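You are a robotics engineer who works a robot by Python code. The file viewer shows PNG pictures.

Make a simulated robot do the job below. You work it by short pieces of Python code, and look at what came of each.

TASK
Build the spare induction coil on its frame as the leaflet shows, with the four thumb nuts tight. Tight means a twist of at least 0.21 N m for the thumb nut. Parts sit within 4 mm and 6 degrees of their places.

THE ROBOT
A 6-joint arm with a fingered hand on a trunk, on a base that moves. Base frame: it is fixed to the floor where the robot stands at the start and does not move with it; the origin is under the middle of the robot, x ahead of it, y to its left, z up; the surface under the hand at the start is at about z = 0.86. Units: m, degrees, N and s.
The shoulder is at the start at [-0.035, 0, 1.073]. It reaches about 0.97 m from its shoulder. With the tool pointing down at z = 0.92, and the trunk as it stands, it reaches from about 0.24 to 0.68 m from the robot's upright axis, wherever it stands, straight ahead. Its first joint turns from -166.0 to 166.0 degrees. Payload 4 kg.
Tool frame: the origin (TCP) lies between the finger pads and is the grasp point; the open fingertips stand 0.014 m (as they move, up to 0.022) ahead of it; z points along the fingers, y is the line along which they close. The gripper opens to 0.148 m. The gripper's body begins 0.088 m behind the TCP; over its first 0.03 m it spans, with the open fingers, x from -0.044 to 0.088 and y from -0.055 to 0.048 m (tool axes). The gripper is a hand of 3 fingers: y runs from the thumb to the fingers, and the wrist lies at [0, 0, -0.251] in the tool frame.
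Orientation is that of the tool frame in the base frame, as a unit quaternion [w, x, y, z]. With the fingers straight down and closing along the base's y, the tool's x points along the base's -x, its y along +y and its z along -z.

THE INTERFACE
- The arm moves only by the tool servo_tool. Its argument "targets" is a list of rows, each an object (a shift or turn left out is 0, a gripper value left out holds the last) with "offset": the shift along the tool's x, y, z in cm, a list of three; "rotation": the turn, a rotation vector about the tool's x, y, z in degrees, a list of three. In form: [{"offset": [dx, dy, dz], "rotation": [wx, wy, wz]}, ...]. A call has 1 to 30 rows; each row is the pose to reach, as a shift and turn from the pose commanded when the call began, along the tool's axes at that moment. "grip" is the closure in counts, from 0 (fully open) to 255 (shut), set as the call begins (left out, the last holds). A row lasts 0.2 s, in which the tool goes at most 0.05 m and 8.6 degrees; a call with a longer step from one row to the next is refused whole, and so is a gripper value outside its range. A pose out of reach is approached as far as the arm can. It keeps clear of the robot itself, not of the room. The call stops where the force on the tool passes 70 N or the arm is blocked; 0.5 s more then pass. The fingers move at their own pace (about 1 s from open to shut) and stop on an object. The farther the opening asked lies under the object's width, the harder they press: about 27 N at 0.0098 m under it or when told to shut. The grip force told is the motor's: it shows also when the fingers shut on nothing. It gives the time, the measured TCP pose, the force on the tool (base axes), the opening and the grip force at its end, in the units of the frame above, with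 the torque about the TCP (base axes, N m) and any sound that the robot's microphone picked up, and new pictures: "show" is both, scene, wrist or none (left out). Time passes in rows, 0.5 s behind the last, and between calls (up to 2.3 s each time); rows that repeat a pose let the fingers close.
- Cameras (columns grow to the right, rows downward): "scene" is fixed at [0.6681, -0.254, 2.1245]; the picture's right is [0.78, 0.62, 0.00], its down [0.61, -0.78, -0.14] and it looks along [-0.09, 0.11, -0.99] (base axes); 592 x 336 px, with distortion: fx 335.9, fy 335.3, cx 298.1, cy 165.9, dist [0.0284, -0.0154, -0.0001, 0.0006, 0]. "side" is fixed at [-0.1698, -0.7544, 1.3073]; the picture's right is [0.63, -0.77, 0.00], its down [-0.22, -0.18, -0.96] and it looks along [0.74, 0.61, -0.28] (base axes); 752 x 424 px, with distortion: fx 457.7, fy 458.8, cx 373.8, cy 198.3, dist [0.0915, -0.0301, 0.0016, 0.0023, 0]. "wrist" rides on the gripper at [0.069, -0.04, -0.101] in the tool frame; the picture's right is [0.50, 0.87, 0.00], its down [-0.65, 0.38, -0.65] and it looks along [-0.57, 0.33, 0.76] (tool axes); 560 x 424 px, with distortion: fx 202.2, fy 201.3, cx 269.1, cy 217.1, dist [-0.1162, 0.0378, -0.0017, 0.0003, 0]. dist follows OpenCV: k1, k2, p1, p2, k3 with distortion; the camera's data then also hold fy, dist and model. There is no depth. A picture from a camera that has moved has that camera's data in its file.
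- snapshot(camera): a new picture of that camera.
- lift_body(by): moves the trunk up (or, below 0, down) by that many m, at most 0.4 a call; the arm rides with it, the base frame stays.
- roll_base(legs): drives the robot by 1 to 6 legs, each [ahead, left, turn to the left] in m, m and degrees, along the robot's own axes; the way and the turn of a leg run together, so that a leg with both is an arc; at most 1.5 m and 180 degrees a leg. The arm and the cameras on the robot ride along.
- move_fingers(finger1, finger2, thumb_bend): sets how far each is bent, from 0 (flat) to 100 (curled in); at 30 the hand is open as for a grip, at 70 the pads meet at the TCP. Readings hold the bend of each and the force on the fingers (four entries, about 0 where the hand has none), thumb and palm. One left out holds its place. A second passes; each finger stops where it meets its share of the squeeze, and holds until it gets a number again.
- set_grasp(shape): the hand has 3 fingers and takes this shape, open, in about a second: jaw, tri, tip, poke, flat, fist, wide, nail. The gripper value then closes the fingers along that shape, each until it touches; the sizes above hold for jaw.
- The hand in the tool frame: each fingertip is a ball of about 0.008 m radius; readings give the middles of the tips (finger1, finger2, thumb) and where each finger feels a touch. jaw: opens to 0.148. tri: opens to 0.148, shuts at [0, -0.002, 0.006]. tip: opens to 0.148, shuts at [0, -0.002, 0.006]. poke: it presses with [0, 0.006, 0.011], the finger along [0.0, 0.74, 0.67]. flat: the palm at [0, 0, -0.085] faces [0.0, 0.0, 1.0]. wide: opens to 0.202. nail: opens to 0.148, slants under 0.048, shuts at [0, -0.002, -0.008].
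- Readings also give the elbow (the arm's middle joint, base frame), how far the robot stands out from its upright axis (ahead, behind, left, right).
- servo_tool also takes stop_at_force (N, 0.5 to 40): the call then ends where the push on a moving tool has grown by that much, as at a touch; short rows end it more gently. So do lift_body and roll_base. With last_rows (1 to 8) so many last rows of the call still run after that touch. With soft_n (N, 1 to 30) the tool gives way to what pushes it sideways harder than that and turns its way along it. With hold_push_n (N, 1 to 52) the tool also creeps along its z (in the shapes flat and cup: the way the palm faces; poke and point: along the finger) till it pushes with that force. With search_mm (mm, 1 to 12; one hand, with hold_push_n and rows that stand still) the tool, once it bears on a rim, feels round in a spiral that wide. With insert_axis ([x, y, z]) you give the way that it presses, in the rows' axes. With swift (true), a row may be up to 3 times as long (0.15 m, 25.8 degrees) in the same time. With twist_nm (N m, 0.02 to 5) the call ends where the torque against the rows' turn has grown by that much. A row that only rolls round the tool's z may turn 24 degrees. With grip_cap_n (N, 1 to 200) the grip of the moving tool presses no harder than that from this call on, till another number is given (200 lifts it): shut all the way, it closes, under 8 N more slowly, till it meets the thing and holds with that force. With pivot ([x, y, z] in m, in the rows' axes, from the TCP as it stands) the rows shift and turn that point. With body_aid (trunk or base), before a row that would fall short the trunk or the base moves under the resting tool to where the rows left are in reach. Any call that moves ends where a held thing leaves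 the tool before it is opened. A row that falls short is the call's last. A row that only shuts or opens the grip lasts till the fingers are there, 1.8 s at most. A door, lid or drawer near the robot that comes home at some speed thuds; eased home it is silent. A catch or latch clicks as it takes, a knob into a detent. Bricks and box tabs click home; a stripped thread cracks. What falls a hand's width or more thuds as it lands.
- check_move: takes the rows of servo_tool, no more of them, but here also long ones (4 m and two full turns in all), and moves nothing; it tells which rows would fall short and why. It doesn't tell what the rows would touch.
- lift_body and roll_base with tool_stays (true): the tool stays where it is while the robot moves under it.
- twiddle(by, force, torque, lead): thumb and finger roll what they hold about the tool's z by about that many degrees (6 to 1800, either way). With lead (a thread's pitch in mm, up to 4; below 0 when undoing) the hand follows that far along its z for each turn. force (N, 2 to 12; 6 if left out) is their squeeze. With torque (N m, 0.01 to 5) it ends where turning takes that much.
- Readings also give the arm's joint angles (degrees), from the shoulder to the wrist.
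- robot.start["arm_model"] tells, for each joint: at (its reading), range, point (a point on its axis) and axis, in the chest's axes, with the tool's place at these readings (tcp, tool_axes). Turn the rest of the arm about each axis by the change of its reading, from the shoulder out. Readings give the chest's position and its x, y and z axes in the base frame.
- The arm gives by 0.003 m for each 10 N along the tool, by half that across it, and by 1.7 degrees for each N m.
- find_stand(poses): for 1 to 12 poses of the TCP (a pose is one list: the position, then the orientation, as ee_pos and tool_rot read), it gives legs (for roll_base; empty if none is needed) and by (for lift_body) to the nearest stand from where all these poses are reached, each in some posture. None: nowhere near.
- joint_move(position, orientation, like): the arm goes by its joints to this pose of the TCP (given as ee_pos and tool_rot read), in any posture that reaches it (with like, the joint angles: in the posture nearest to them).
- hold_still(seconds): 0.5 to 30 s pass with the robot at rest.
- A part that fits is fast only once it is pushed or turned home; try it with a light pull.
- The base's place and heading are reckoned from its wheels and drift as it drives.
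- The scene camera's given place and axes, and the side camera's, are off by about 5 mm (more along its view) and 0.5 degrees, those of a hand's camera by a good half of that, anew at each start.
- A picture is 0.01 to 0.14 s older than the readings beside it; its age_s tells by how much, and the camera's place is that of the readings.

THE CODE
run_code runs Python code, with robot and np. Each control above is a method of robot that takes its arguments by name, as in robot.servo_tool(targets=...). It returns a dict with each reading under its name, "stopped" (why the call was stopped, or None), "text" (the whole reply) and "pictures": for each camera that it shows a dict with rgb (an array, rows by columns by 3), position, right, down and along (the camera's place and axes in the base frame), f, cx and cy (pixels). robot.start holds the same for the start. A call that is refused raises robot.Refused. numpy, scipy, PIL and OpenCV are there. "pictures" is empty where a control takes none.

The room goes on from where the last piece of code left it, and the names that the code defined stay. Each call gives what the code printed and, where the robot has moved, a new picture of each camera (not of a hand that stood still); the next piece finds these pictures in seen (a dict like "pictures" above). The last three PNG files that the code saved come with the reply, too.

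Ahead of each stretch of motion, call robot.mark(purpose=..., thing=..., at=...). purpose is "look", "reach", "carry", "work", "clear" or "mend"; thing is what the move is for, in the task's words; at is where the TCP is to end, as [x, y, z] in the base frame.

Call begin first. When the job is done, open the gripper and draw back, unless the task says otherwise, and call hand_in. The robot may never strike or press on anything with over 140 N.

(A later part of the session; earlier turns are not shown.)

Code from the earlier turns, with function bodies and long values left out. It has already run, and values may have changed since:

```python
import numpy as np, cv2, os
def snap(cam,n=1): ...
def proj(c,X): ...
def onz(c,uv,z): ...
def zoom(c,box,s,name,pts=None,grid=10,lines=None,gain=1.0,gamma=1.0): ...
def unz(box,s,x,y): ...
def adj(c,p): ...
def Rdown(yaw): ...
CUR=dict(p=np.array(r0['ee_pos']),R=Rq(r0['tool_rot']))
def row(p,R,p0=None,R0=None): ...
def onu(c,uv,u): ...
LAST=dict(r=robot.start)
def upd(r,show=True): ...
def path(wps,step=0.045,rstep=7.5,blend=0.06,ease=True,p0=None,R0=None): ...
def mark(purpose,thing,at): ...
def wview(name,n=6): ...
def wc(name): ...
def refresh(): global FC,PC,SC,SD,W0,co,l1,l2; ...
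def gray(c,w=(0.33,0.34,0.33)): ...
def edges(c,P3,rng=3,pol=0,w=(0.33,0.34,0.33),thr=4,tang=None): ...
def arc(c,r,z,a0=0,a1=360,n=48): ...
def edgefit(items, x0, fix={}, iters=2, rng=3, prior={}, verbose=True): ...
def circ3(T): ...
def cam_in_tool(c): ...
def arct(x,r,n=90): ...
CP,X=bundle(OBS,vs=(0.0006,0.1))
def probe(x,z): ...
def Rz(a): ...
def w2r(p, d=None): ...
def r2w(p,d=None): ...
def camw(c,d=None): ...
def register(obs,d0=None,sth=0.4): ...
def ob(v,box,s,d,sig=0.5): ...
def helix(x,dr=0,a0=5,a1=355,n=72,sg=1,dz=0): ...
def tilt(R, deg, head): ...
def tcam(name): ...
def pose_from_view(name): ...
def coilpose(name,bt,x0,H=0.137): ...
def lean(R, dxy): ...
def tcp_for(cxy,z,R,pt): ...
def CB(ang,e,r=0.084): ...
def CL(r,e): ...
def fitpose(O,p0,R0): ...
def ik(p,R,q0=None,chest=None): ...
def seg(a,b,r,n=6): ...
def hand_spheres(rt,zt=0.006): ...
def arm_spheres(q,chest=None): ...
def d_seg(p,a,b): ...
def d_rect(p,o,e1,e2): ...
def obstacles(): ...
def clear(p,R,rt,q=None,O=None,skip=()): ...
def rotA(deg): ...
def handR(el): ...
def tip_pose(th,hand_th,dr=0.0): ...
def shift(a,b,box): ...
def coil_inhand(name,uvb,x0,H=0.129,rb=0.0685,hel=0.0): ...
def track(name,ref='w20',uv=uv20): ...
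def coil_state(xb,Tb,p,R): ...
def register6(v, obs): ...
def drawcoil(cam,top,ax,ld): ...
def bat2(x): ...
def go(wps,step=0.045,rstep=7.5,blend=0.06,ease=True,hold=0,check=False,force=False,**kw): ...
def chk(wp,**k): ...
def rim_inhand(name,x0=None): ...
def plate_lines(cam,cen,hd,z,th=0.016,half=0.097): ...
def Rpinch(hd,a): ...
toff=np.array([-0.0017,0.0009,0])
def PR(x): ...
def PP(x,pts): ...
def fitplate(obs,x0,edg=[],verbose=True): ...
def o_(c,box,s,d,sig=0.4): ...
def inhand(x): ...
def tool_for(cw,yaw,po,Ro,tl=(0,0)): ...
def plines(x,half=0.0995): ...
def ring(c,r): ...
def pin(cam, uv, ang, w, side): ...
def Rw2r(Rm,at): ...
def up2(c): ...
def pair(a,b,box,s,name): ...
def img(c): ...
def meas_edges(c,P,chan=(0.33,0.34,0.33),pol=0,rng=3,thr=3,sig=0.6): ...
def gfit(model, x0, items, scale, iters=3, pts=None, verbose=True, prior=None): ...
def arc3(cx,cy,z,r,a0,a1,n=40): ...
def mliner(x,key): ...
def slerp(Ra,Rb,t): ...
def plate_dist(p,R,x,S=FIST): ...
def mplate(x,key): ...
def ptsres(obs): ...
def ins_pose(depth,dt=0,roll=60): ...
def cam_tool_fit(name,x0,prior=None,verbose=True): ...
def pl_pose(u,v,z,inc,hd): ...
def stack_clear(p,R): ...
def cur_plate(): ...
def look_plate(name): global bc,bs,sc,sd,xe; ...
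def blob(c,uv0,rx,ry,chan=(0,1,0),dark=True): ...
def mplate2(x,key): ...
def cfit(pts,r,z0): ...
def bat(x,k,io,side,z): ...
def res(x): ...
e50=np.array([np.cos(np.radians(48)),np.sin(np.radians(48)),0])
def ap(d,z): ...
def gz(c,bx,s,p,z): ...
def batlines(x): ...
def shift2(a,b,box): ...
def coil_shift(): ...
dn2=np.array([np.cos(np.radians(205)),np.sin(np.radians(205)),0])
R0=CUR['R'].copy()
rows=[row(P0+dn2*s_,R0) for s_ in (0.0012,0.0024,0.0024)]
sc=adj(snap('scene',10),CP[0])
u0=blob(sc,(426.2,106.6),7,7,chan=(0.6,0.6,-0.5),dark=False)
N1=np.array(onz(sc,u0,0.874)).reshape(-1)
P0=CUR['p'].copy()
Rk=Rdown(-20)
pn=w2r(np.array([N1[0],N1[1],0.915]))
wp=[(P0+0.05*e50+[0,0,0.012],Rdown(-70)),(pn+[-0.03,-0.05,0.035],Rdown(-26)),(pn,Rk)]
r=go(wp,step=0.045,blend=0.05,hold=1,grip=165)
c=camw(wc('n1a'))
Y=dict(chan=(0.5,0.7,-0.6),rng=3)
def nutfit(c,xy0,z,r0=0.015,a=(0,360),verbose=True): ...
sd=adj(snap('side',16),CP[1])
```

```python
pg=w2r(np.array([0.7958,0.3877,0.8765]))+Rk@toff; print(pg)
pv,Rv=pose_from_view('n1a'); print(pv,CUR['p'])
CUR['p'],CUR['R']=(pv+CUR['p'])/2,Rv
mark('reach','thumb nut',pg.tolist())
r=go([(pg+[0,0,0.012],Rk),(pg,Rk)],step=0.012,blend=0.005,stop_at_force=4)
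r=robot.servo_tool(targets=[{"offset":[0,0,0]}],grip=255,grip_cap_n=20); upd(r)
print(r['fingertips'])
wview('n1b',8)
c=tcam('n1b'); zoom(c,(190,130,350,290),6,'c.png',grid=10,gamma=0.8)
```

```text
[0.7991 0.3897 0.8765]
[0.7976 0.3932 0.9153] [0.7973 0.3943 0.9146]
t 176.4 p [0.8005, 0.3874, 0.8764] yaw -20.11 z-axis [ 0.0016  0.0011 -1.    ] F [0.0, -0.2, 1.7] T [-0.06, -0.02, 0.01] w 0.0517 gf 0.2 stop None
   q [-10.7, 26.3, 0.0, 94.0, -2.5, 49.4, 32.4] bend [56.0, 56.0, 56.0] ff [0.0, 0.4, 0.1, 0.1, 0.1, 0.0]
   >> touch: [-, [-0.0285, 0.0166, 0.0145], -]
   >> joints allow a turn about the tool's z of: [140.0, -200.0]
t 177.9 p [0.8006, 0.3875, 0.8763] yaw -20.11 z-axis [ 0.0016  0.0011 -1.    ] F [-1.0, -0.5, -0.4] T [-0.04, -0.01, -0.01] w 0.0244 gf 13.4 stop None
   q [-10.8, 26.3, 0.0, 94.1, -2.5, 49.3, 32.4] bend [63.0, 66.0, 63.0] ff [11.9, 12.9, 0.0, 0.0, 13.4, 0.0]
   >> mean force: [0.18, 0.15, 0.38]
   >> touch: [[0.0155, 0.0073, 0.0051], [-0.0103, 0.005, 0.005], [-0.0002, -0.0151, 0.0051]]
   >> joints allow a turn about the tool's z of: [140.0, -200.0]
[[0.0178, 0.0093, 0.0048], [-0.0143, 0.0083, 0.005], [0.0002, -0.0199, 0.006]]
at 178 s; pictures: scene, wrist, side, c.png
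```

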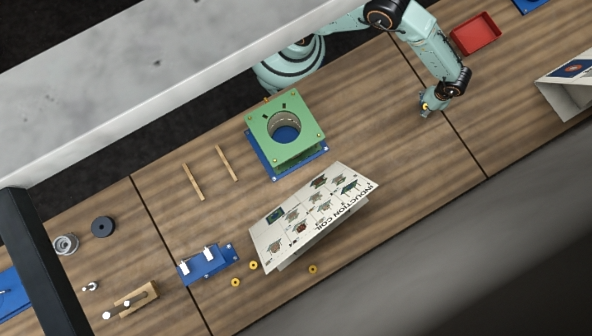

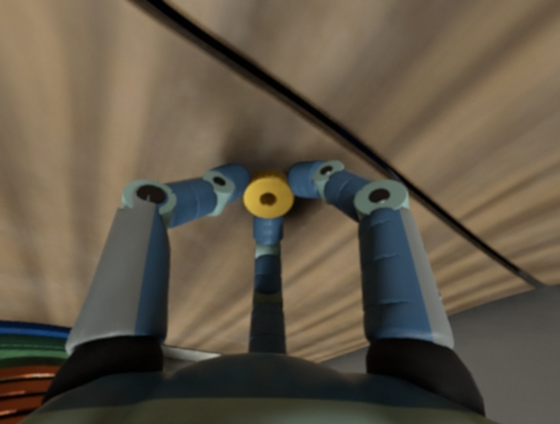

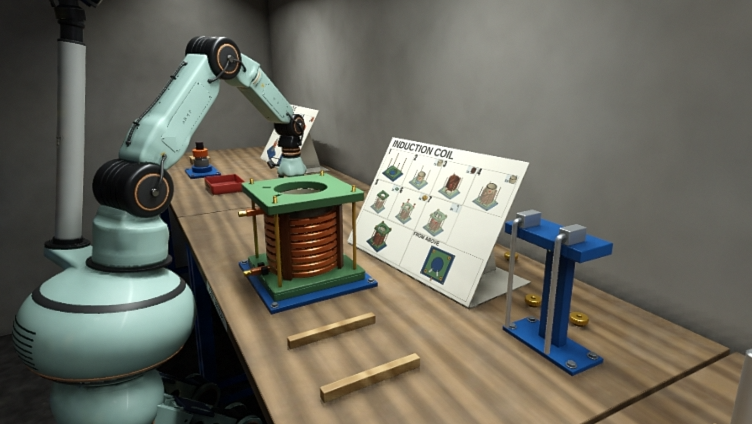

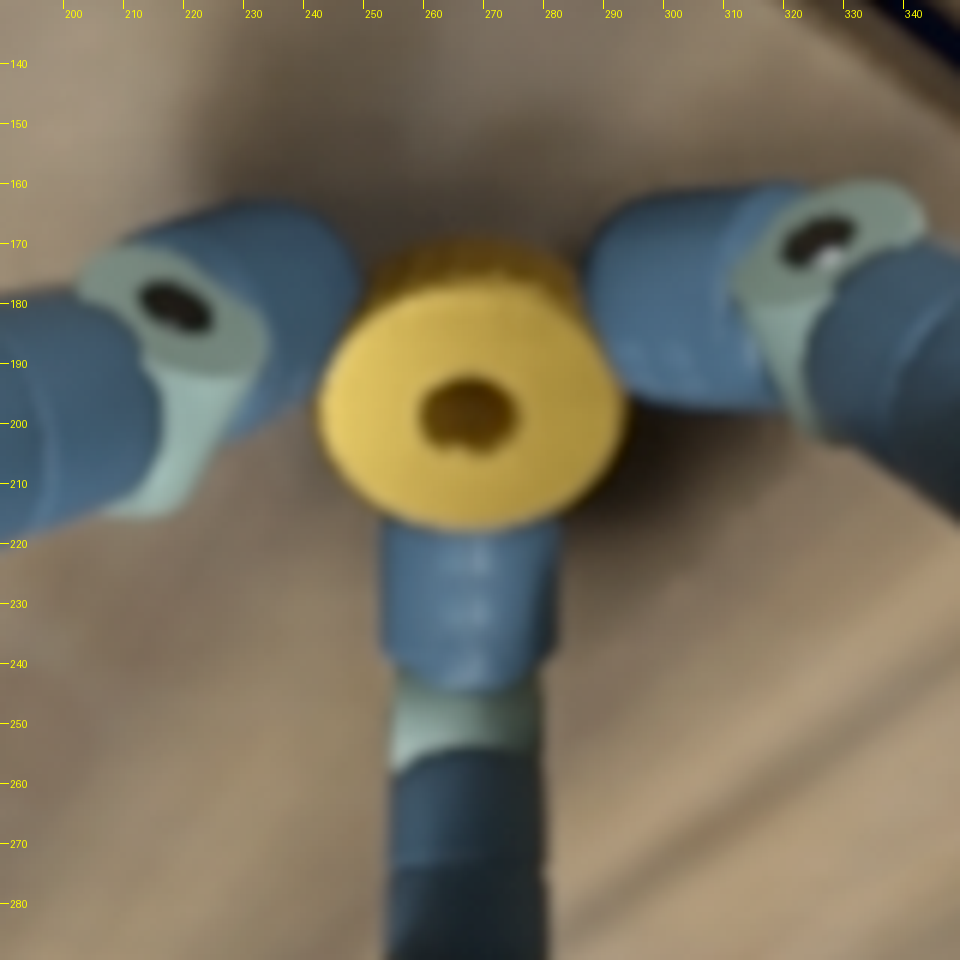

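```python
P0=CUR['p'].copy()
RA=Rdown(10)
nc=np.array([0.002,-0.001,0])
pA=w2r(X['At'].copy())-RA@nc+[0,0,0.0145]
mark('carry','thumb nut',pA.tolist())
wp=[(P0+[0,0,0.05],Rk),(np.array([0.70,0.20,1.08]),Rdown(-12)),(np.array([0.56,-0.02,1.135]),Rdown(-2)),(pA+[0.03,0,0.05],Rdown(8)),(pA+[0,0,0.04],RA)]
for p,R in path(wp,step=0.045,blend=0.06): print(np.round(p,3),np.round(ik(p,R)[0]),clear(p,R,0.02))
r=go(wp,step=0.045,blend=0.06,hold=1)
print(LAST['r']['fingertips'])
wview('n1c',8)
c=tcam('n1c'); zoom(c,(190,100,350,260),6,'c.png',grid=10,gamma=0.8)
```

```text
[0.801 0.388 0.901] [-11.  24.   0.  93.  -2.  53.  32.] {'table': 0.025}
[0.79  0.369 0.939] [-9. 20.  0. 94. -2. 56. 29.] {}
[0.774 0.338 0.967] [-6. 15.  0. 96. -1. 58. 24.] {}
[0.757 0.306 0.993] [-2. 10.  0. 98. -0. 61. 19.] {}
[0.739 0.274 1.02 ] [  2.   7.   0. 100.   0.  64.  13.] {}
[0.722 0.242 1.046] [  7.   3.   0. 100.   1.  67.   6.] {}
[0.704 0.208 1.069] [ 12.   0.   0. 100.   2.  70.  -0.] {}
[0.682 0.172 1.086] [ 18.  -2.   0. 100.   3.  72.  -8.] {}
[0.659 0.135 1.096] [ 25.  -3.   0. 101.   5.  73. -17.] {}
[0.635 0.098 1.105] [ 32.  -4.   0. 101.   6.  75. -26.] {}
[0.612 0.061 1.115] [ 39.  -4.   0. 100.   7.  76. -35.] {}
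[0.588 0.024 1.124] [ 46.  -3.   0.  98.   8.  78. -43.] {'C': 0.038}
[ 0.559 -0.009  1.131] [ 53.  -2.   0.  96.   8.  79. -52.] {}
[ 0.522 -0.034  1.135] [ 60.  -2.   0.  97.   9.  80. -61.] {}
[ 0.481 -0.051  1.136] [ 67.  -2.   0.  98.  10.  80. -70.] {}
[ 0.439 -0.068  1.137] [ 74.  -2.   0.  99.  10.  80. -80.] {}
[ 0.397 -0.083  1.137] [ 80.  -1.   0.  99.  10.  80. -89.] {}
[ 0.362 -0.092  1.133] [ 85.  -0.   0. 100.  11.  79. -96.] {}
[ 0.348 -0.092  1.128] [ 87.  -0.   0. 102.  11.  78. -99.] {}
t 182.3 p [0.3486, -0.0953, 1.1252] yaw 10.30 z-axis [ 0.0026  0.0031 -1.    ] F [0.2, 0.0, -0.5] T [-0.03, 0.02, -0.03] w 0.0244 gf 20.2 stop None
   q [87.2, 0.3, 0.0, 101.4, 10.7, 78.3, -99.6] bend [64.0, 66.0, 63.0] ff [16.7, 17.0, 0.1, 0.0, 22.2, 0.0]
   >> touch: [[0.0143, 0.0073, 0.0053], [-0.0113, 0.0049, 0.0049], [0.0006, -0.0143, 0.0044]]
   >> joints allow a turn about the tool's z of: [270.0, -70.0]
[[0.017, 0.0102, 0.005], [-0.015, 0.0077, 0.0052], [0.0002, -0.0199, 0.006]]
at 182 s; pictures: scene, wrist, side, c.png
```

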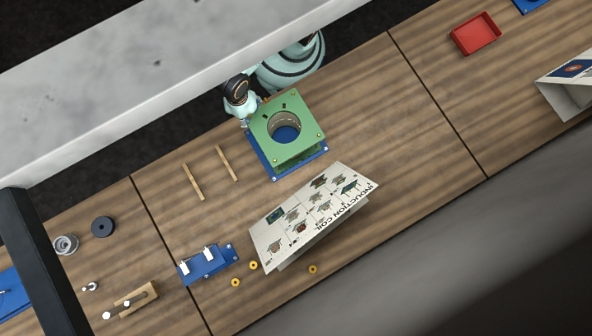

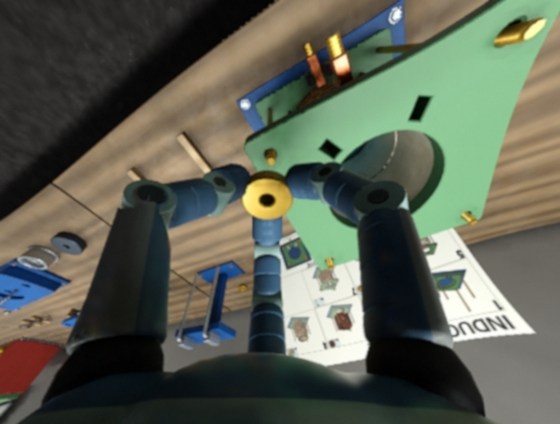

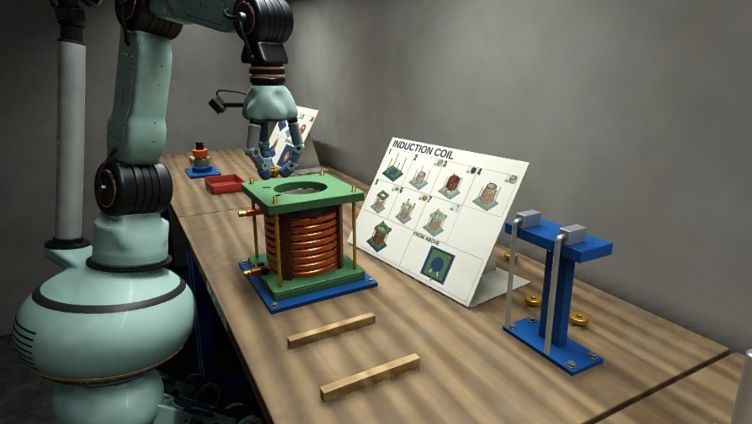

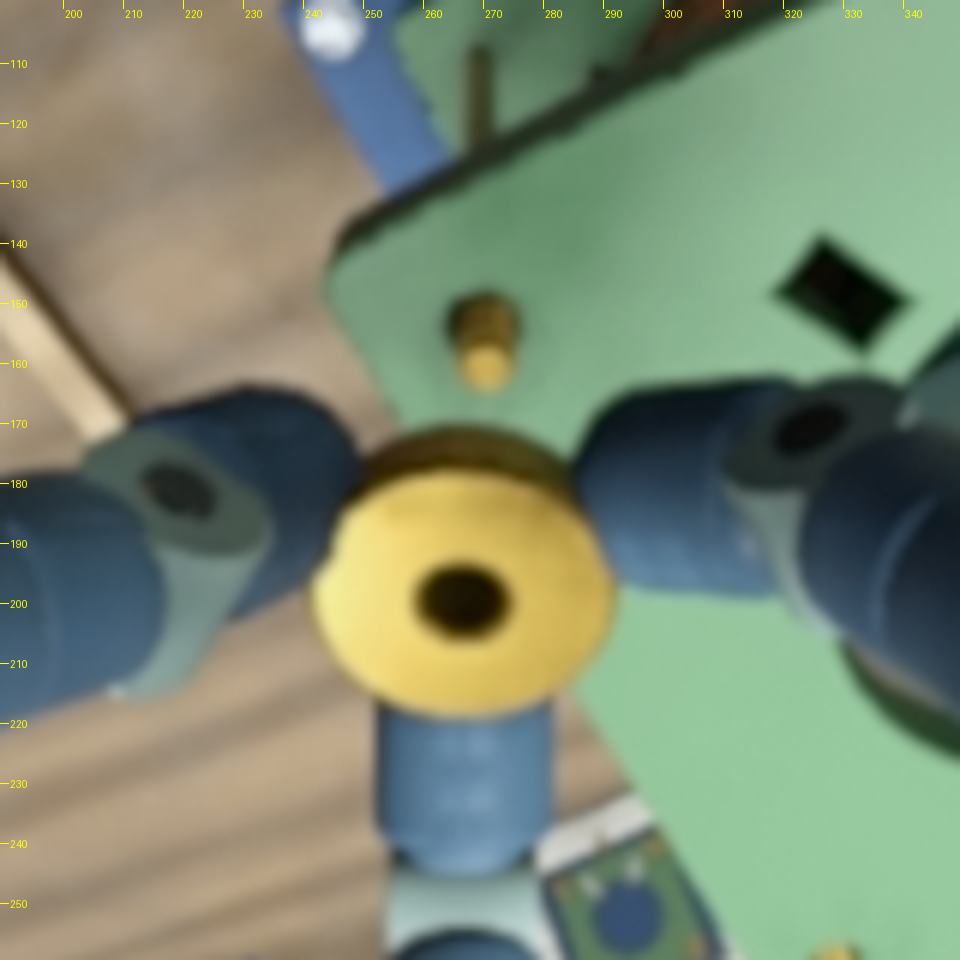

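```python
tc=tcam('n1c'); bx=(190,100,350,260)
def nut_in_hand(tc,uv,z0=0.0):
    p0=np.array(onz(tc,np.array(uv),z0)).reshape(-1)
    x,M=gfit(lambda x,key: arc3(x[0],x[1],x[2],0.0148,key[0],key[1],30),[p0[0],p0[1],z0],[(tc,(-60,0),dict(chan=(0.4,0.5,0),rng=2),0.5),(tc,(110,190),dict(chan=(0.6,0.3,-0.8),rng=2),0.5),(tc,(60,100),dict(chan=(0.6,0.3,-0.8),rng=2),0.5),(tc,(200,240),dict(chan=(0.6,0.3,-0.8),rng=2),0.5)],[.001]*3)
    return x
nh=nut_in_hand(tc,unz(bx,6,463,601))
print('hole at that z',onz(tc,np.array(unz(bx,6,463,601)),nh[2]))
c=camw(wc('n1c'))
zoom(c,(440,0,560,240),4,'a.png',grid=10,pts=[proj(c,X[k][None])[0] for k in ('Bt','Ct')])
for z in (1.0738,1.0755):
    print(z,np.array(onz(c,np.array(unz(bx,6,486,367)),z)).reshape(-1)-X['At'])
pv,Rv=pose_from_view('n1c'); print(pv, r2w(pv+Rv@nh)-X['At'])
sd=adj(snap('side',10),CP[1])
Pn=r2w(pv+Rv@nh)
zoom(sd,(250,150,310,215),14,'b.png',grid=5,gamma=0.7,lines=[proj(sd,arc3(Pn[0],Pn[1],Pn[2]-dz,r_,0,360)) for dz,r_ in ((0,0.015),(0.009,0.015),(0.014,0.008))]+[proj(sd,np.array([X['At'],X['At']+[0,0,0.05]]))])
```

```text
x [ 0.0033 -0.0016 -0.0013] n [30, 30, 30, 30] med|r| 0.2 sd [0.0001 0.0001 0.0002]
hole at that z [[ 0.0036 -0.0018 -0.0013]]
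1.0738 [ 0.0016 -0.0005 -0.    ]
1.0755 [0.001  0.0001 0.0017]
[ 0.3482 -0.0953  1.1258] [-0.0002 -0.0026  0.0533]
at 182 s; pictures: a.png, b.png
```

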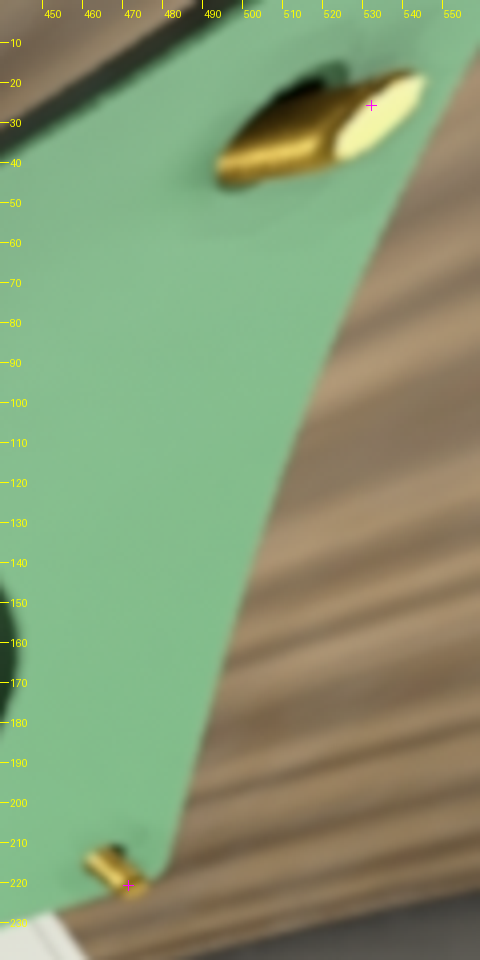

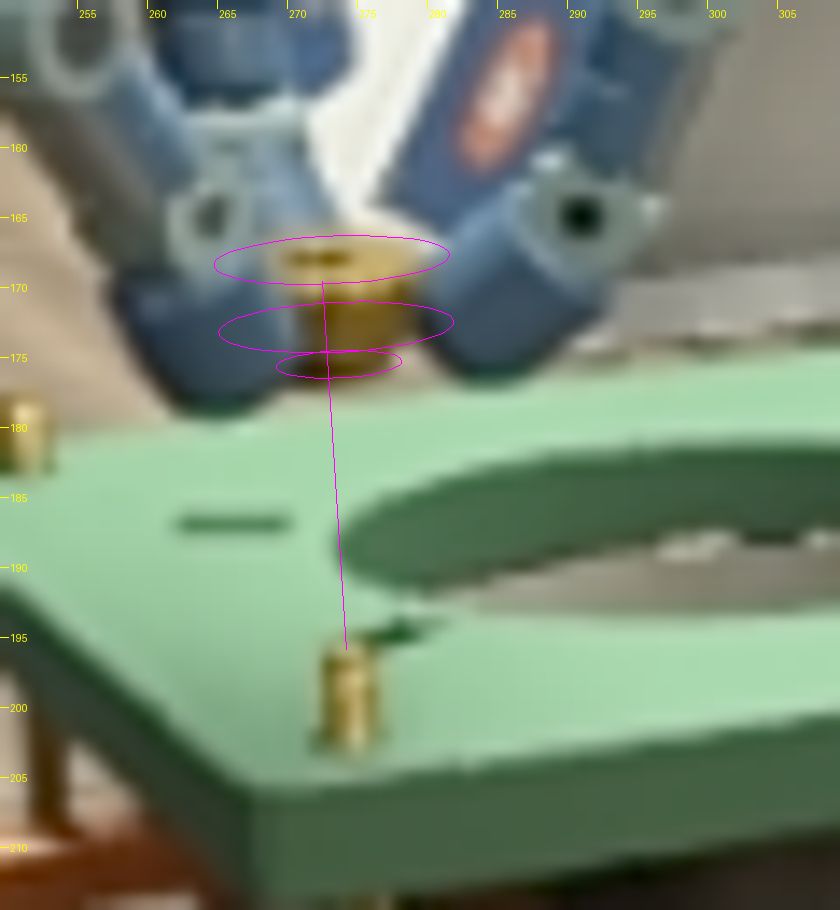

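```python
CUR['p'],CUR['R']=(pv+CUR['p'])/2,Rv
P0=CUR['p'].copy()
pt=P0+[0.0025,0.0010,0]; 
r=go([(np.array([pt[0],pt[1],1.105]),RA),(np.array([pt[0],pt[1],1.094]),RA),(np.array([pt[0],pt[1],1.083]),RA)],step=0.008,blend=0.003,stop_at_force=3)
print(pt,LAST['r']['fingertips'])
wview('n1d',8)
sd=adj(snap('side',10),CP[1])
zoom(sd,(250,160,310,215),14,'b.png',grid=5,gamma=0.7,lines=[proj(sd,np.array([X['At'],X['At']+[0,0,0.05]]))])
zoom(tcam('n1d'),(190,100,350,260),6,'c.png',grid=10,gamma=0.8)
```

```text
t 184.5 p [0.35, -0.0928, 1.0847] yaw 9.66 z-axis [-0.0072  0.0008 -1.    ] F [0.1, 0.6, -0.9] T [-0.01, 0.02, 0.01] w 0.0244 gf 19.9 stop None
   q [85.5, 0.8, 0.0, 107.5, 10.6, 71.2, -98.5] bend [64.0, 66.0, 63.0] ff [16.7, 15.9, 0.1, 0.1, 22.4, 0.0]
   >> touch: [[0.0134, 0.0058, 0.0049], [-0.0104, 0.0055, 0.0051], [0.0004, -0.0147, 0.0063]]
   >> joints allow a turn about the tool's z of: [270.0, -70.0]
[ 0.3509 -0.0943  1.1255] [[0.017, 0.0102, 0.005], [-0.015, 0.0077, 0.0052], [0.0002, -0.0199, 0.006]]
at 184 s; pictures: scene, wrist, side, b.png, c.png
```

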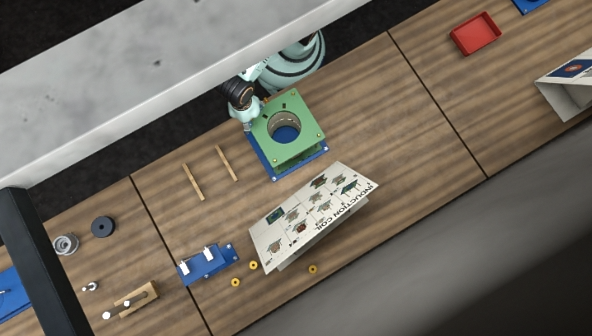

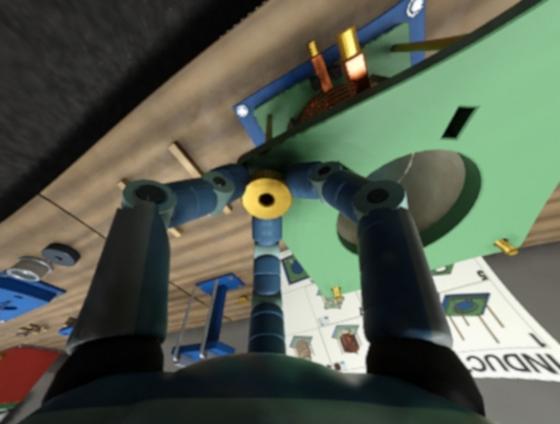

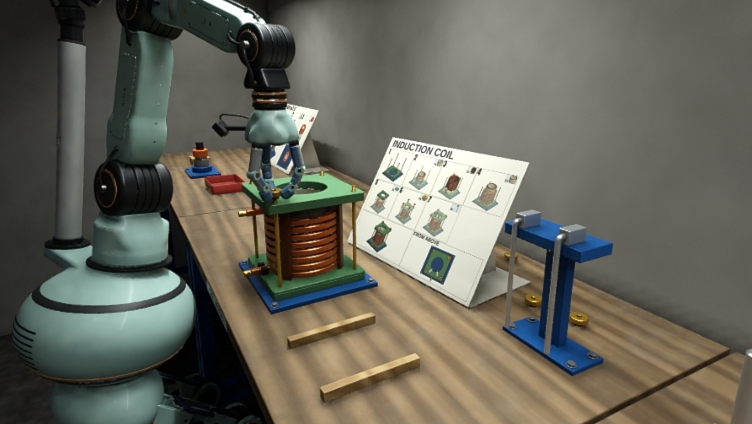

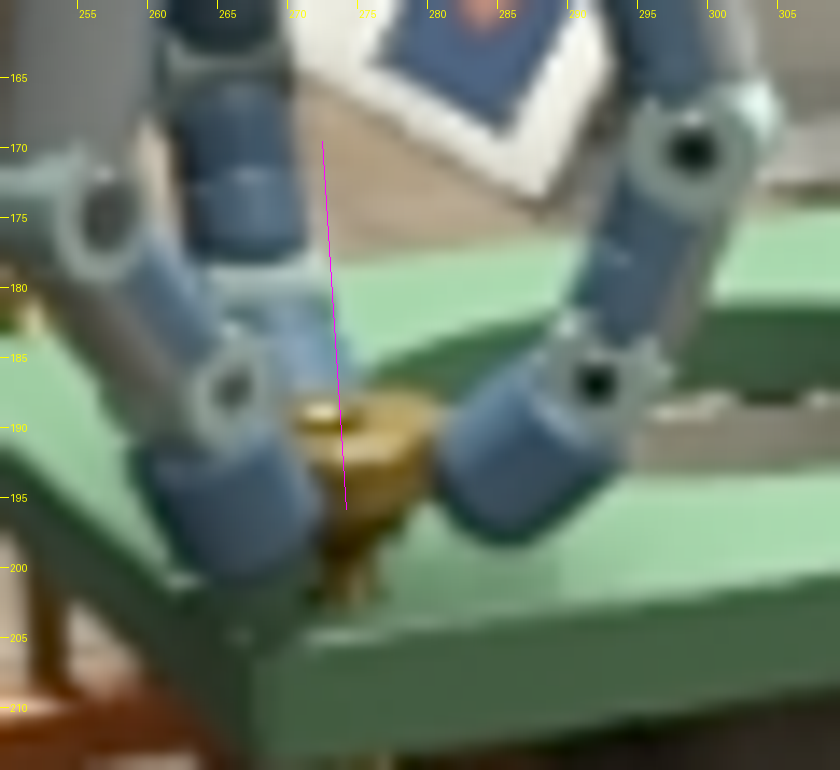

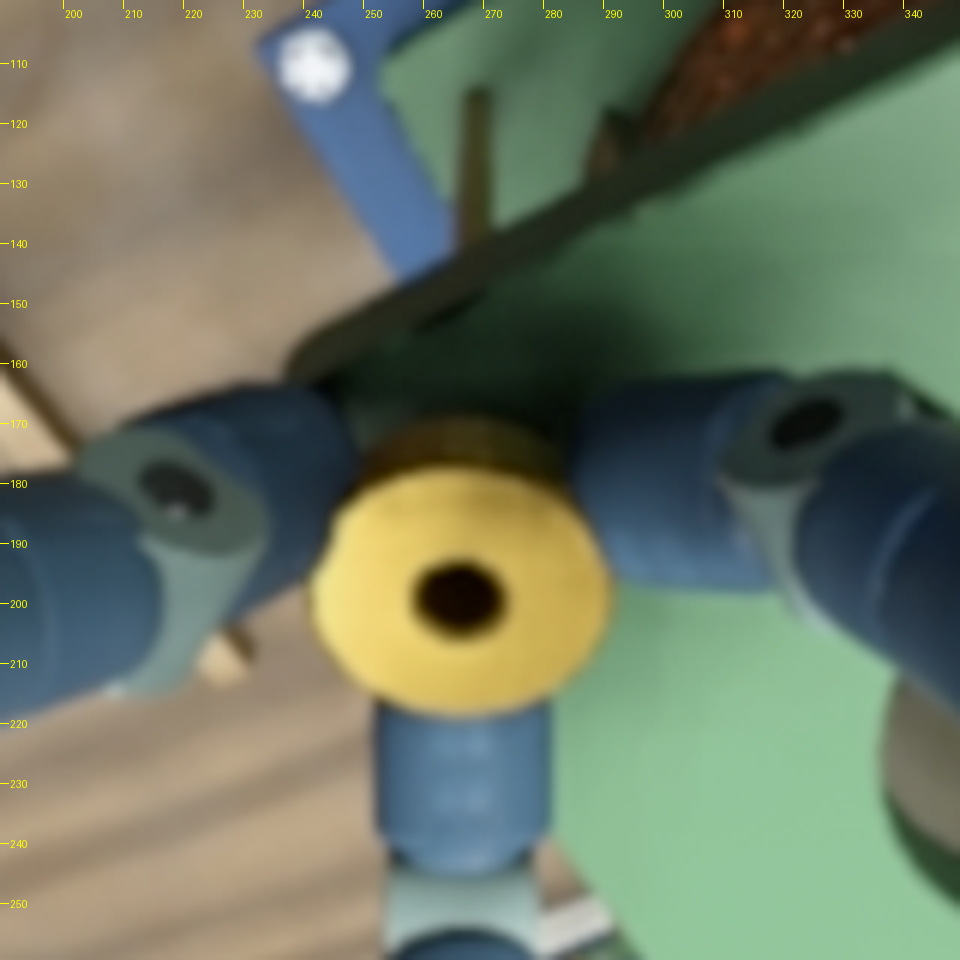

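```python
P0=CUR['p'].copy(); R0=CUR['R'].copy()
dl=0.0018*np.array([0.63,-0.77,0])
rows=[row(P0+dl+[0,0,-dz],R0) for dz in (0.0,0.002,0.004,0.006,0.008)]
r=robot.servo_tool(targets=rows,stop_at_force=3); upd(r)
print(r['text'])
sd=adj(snap('side',10),CP[1])
zoom(sd,(250,160,310,215),14,'b.png',grid=5,gamma=0.7,lines=[proj(sd,np.array([X['At'],X['At']+[0,0,0.05]]))])
```

```text
t 185.9 p [0.3512, -0.0922, 1.0815] yaw 9.66 z-axis [-0.0085 -0.0007 -1.    ] F [-1.7, 1.9, 0.0] T [0.04, 0.01, -0.02] w 0.0253 gf 19.9 stop stopped in row 4: the force on the tool changed by as much as was asked; the commanded pose now lies on the row's line, as far along as the tool got
   q [85.2, 1.0, 0.0, 107.6, 10.5, 70.8, -98.2] bend [64.0, 66.0, 63.0] ff [16.8, 15.1, 0.0, 0.0, 23.4, 0.0]
   >> touch: [[0.0136, 0.0055, 0.0053], [-0.0104, 0.0036, 0.0053], [0.0006, -0.0161, 0.005]]
   >> joints allow a turn about the tool's z of: [270.0, -70.0]
   >> stopped in row 4: the force on the tool changed by as much as was asked; the commanded pose now lies on the row's line, as far along as the tool got
time: 185.9
ee_pos: [0.3512, -0.0922, 1.0815]
tool_rot: [-0.003, 0.645, 0.764, -0.003]
ft_force: [-1.7, 1.9, 0.0]
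torque: [0.04, 0.01, -0.02]
width: 0.0253
finger_force: 19.9
shape: tip
bend: [64.0, 66.0, 63.0]
finger forces: [16.8, 15.1, 0.0, 0.0, 23.4, 0.0]
fingertips: [[0.0178, 0.0095, 0.004], [-0.0157, 0.0074, 0.0051], [0.0003, -0.0195, 0.0048]]
touch: [[0.0136, 0.0055, 0.0053], [-0.0104, 0.0036, 0.0053], [0.0006, -0.0161, 0.005]]
joint angles: [85.2, 1.0, 0.0, 107.6, 10.5, 70.8, -98.2]
elbow: [0.3373, 0.2424, 1.4103]
joints allow a turn about the tool's z of: [270.0, -70.0]
trunk travel left (down, up): [-0.195, 0.122]
robot x, y, heading: [0.3043, 0.286, 0.2]
stands out: [0.26, 0.31, 0.358, 0.435]
chest position: [0.2384, 0.2902, 1.0488]
chest axes: [[0.9836, 0.0016, -0.1805], [-0.0017, 1.0, -0.0002], [0.1805, 0.0005, 0.9836]]
stopped in row 4: the force on the tool changed by as much as was asked; the commanded pose now lies on the row's line, as far along as the tool got
at 186 s; pictures: scene, wrist, side, b.png
```

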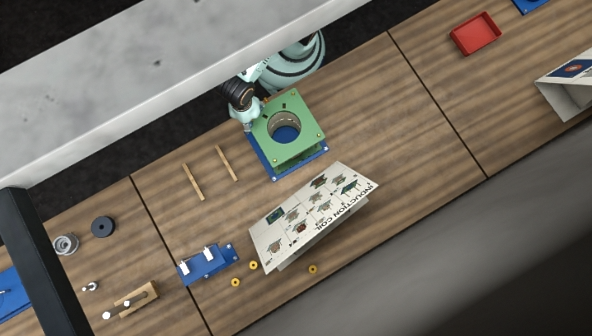

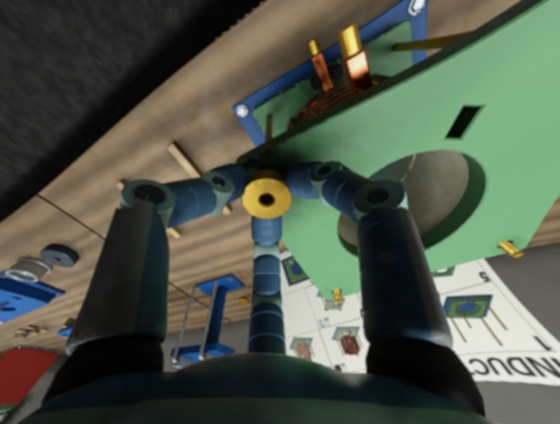

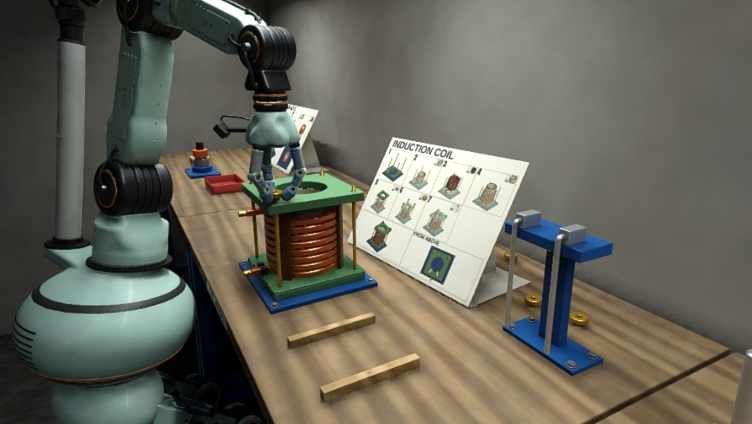

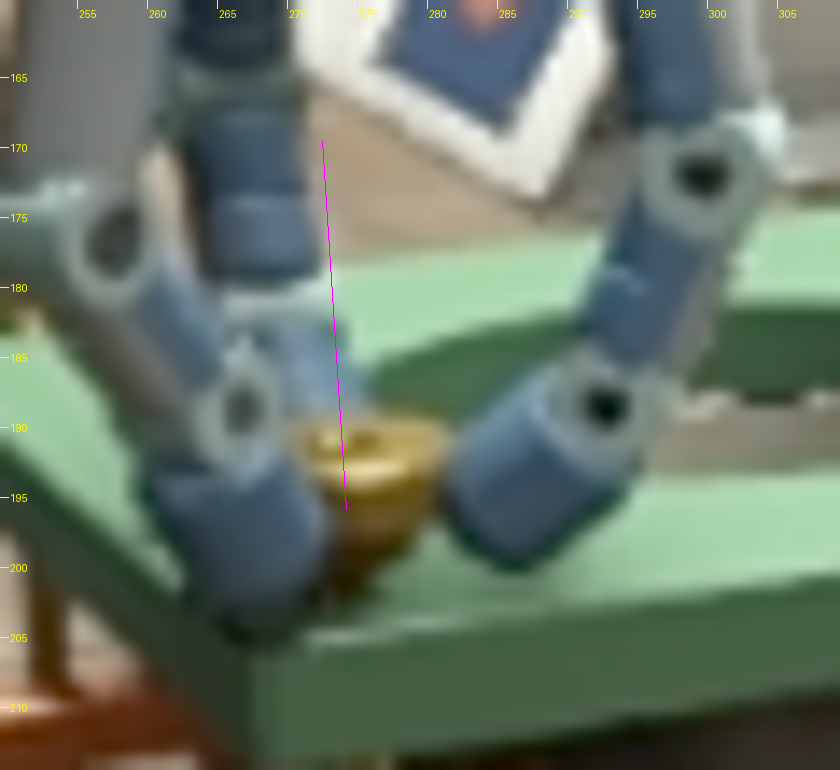

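```python
wview('n1e',6); nh0=nut_in_hand(tcam('n1e'),(266.5,199.5)); z0=pose_from_view('n1e')[0][2]-nh0[2]; print('nut top',z0)
mark('work','thumb nut',(CUR['p']+[0,0,-0.006]).tolist())
r=robot.twiddle(by=720,lead=1.25,torque=0.27,force=8); upd(r)
print(r['text'])
wview('n1f',6); nh1=nut_in_hand(tcam('n1f'),(266.5,199.5)); z1=pose_from_view('n1f')[0][2]-nh1[2]; print('nut top',z1)
sd=adj(snap('side',10),CP[1])
zoom(sd,(250,160,310,215),14,'b.png',grid=5,gamma=0.7,lines=[proj(sd,np.array([X['At'],X['At']+[0,0,0.05]]))])
zoom(tcam('n1f'),(190,100,350,260),6,'c.png',grid=10,gamma=0.8)
```

```text
x [ 0.0032 -0.0018 -0.0009] n [30, 30, 30, 30] med|r| 0.2 sd [0.0001 0.0001 0.0002]
nut top 1.0820741629389705
t 226.0 p [0.3492, -0.0915, 1.0791] yaw -170.43 z-axis [-0.0026 -0.0031 -1.    ] F [-0.4, 0.1, 0.9] T [-0.02, 0.02, 0.02] w 0.0343 gf 0.0 stop None
   q [85.7, 0.6, 0.0, 108.6, 10.9, 70.1, 81.3] bend [61.0, 61.0, 61.0] ff [0.0, 0.1, 0.0, 0.0, 0.0, 0.1]
   >> mean force: [0.05, 0.12, 0.2]
   >> fingers rolled: 720.0
   >> strokes: 5
time: 226.0
ee_pos: [0.3492, -0.0915, 1.0791]
tool_rot: [0.002, 0.764, -0.646, 0.0]
ft_force: [-0.4, 0.1, 0.9]
mean force: [0.05, 0.12, 0.2]
torque: [-0.02, 0.02, 0.02]
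width: 0.0343
finger_force: 0.0
shape: tip
bend: [61.0, 61.0, 61.0]
finger forces: [0.0, 0.1, 0.0, 0.0, 0.0, 0.1]
fingertips: [[0.0219, 0.0122, 0.0058], [-0.0208, 0.0134, 0.0061], [-0.0003, -0.0249, 0.0057]]
joint angles: [85.7, 0.6, 0.0, 108.6, 10.9, 70.1, 81.3]
elbow: [0.3367, 0.2495, 1.4092]
trunk travel left (down, up): [-0.195, 0.122]
robot x, y, heading: [0.3044, 0.286, 0.2]
stands out: [0.26, 0.31, 0.357, 0.468]
chest position: [0.2386, 0.2899, 1.0488]
chest axes: [[0.9835, 0.0017, -0.1807], [-0.0017, 1.0, 0.0], [0.1807, 0.0003, 0.9835]]
fingers rolled: 720.0
strokes: 5
x [ 0.0039 -0.0016 -0.0041] n [30, 30, 30, 30] med|r| 0.21 sd [0.0001 0.0001 0.0002]
nut top 1.0834519924227735
at 226 s; pictures: scene, wrist, side, b.png, c.png
```

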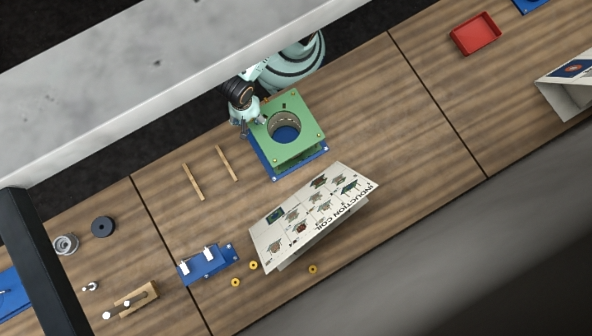

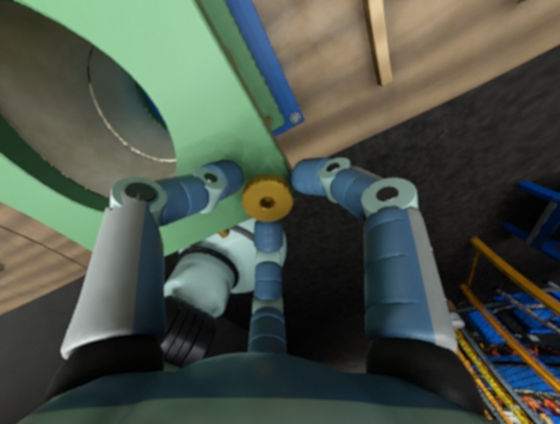

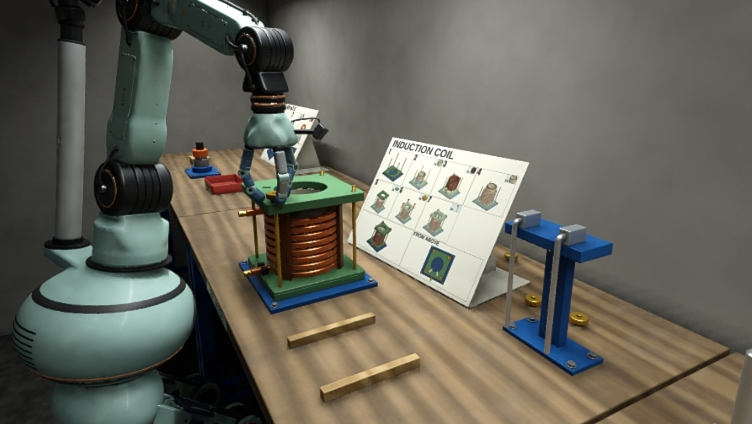

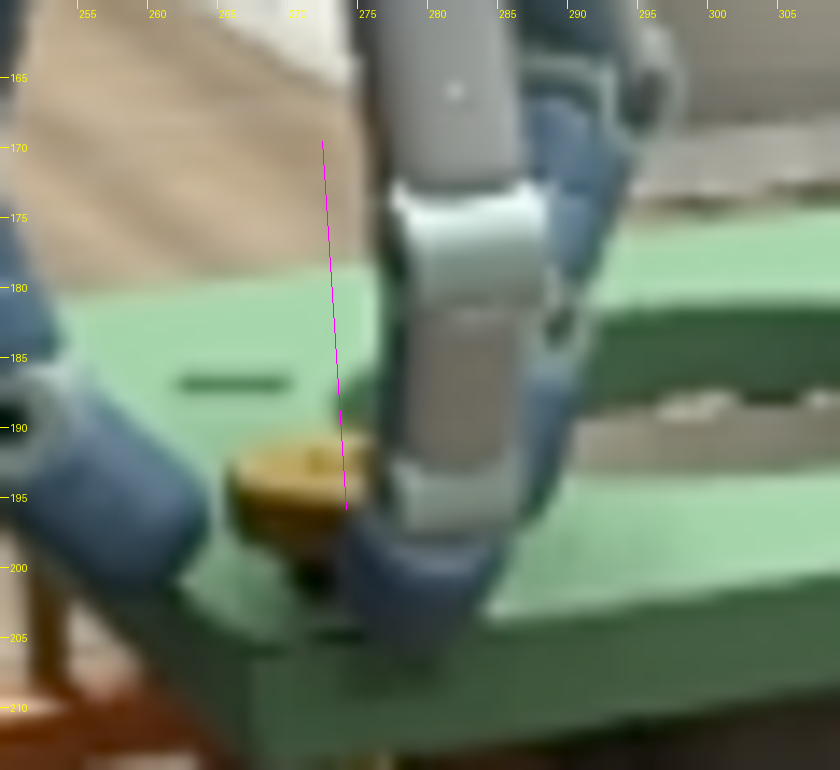

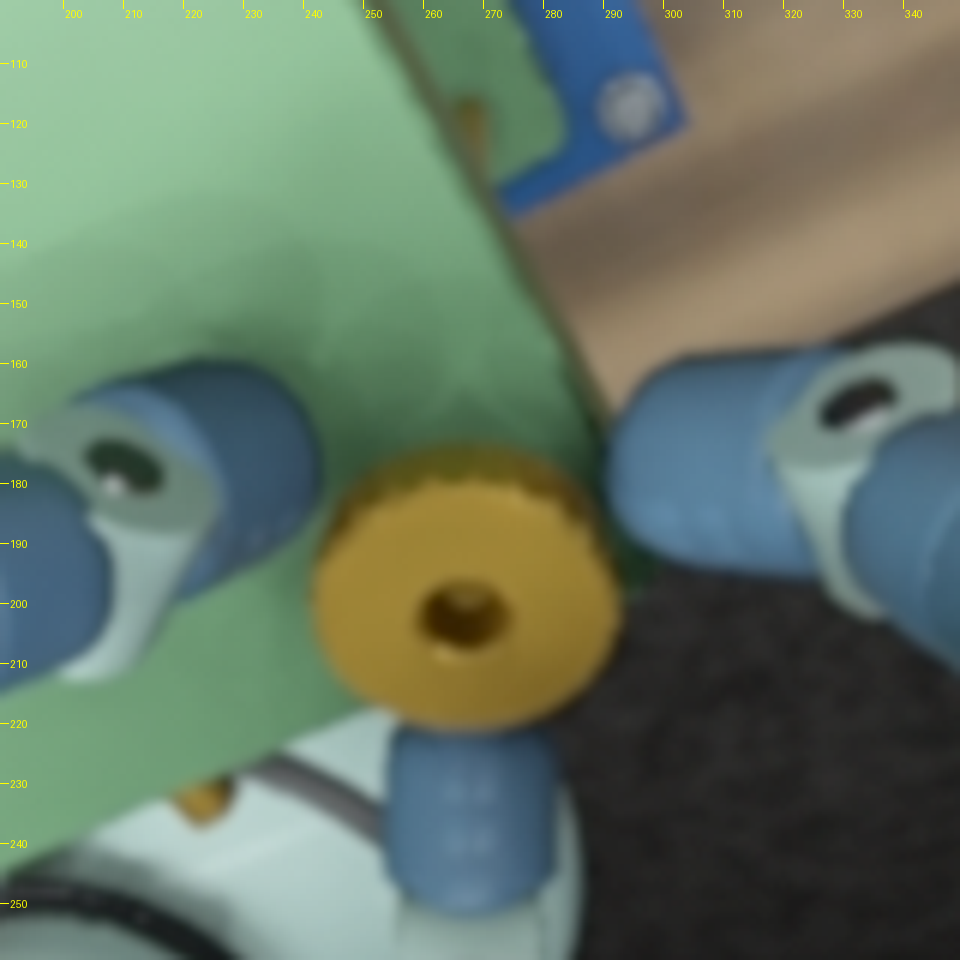

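```python
r=robot.twiddle(by=1800,lead=0.3,torque=0.28,force=8); upd(r)
print(r['text'])
wview('n1g',6)
sd=adj(snap('side',10),CP[1])
zoom(sd,(250,160,310,215),14,'b.png',grid=5,gamma=0.7,lines=[proj(sd,np.array([X['At'],X['At']+[0,0,0.05]]))])
zoom(tcam('n1g'),(190,100,350,260),6,'c.png',grid=10,gamma=0.8)
```

```text
t 311.1 p [0.3482, -0.0906, 1.0777] yaw -130.13 z-axis [-0.0217  0.0164 -0.9996] F [0.3, 0.1, 0.0] T [0.0, 0.03, 0.02] w 0.0348 gf 0.2 stop None
   q [85.1, 1.5, 0.0, 107.8, 9.7, 71.1, 41.8] bend [61.0, 61.0, 60.0] ff [0.0, 0.1, 0.0, 0.0, 0.0, 0.1]
   >> mean force: [0.1, -0.02, -0.41]
   >> fingers rolled: 1039.0
   >> strokes: 9
time: 311.1
ee_pos: [0.3482, -0.0906, 1.0777]
tool_rot: [-0.004, 0.939, -0.343, -0.013]
ft_force: [0.3, 0.1, 0.0]
mean force: [0.1, -0.02, -0.41]
torque: [0.0, 0.03, 0.02]
width: 0.0348
finger_force: 0.2
shape: tip
bend: [61.0, 61.0, 60.0]
finger forces: [0.0, 0.1, 0.0, 0.0, 0.0, 0.1]
fingertips: [[0.0219, 0.0122, 0.0058], [-0.0201, 0.0118, 0.0053], [-0.0008, -0.0251, 0.0044]]
joint angles: [85.1, 1.5, 0.0, 107.8, 9.7, 71.1, 41.8]
elbow: [0.3373, 0.2404, 1.4096]
trunk travel left (down, up): [-0.195, 0.122]
robot x, y, heading: [0.3044, 0.286, 0.2]
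stands out: [0.26, 0.31, 0.357, 0.446]
chest position: [0.2386, 0.2899, 1.0488]
chest axes: [[0.9835, 0.0017, -0.1807], [-0.0017, 1.0, 0.0], [0.1807, 0.0003, 0.9835]]
fingers rolled: 1039.0
strokes: 9
at 311 s; pictures: scene, wrist, side, b.png, c.png
```

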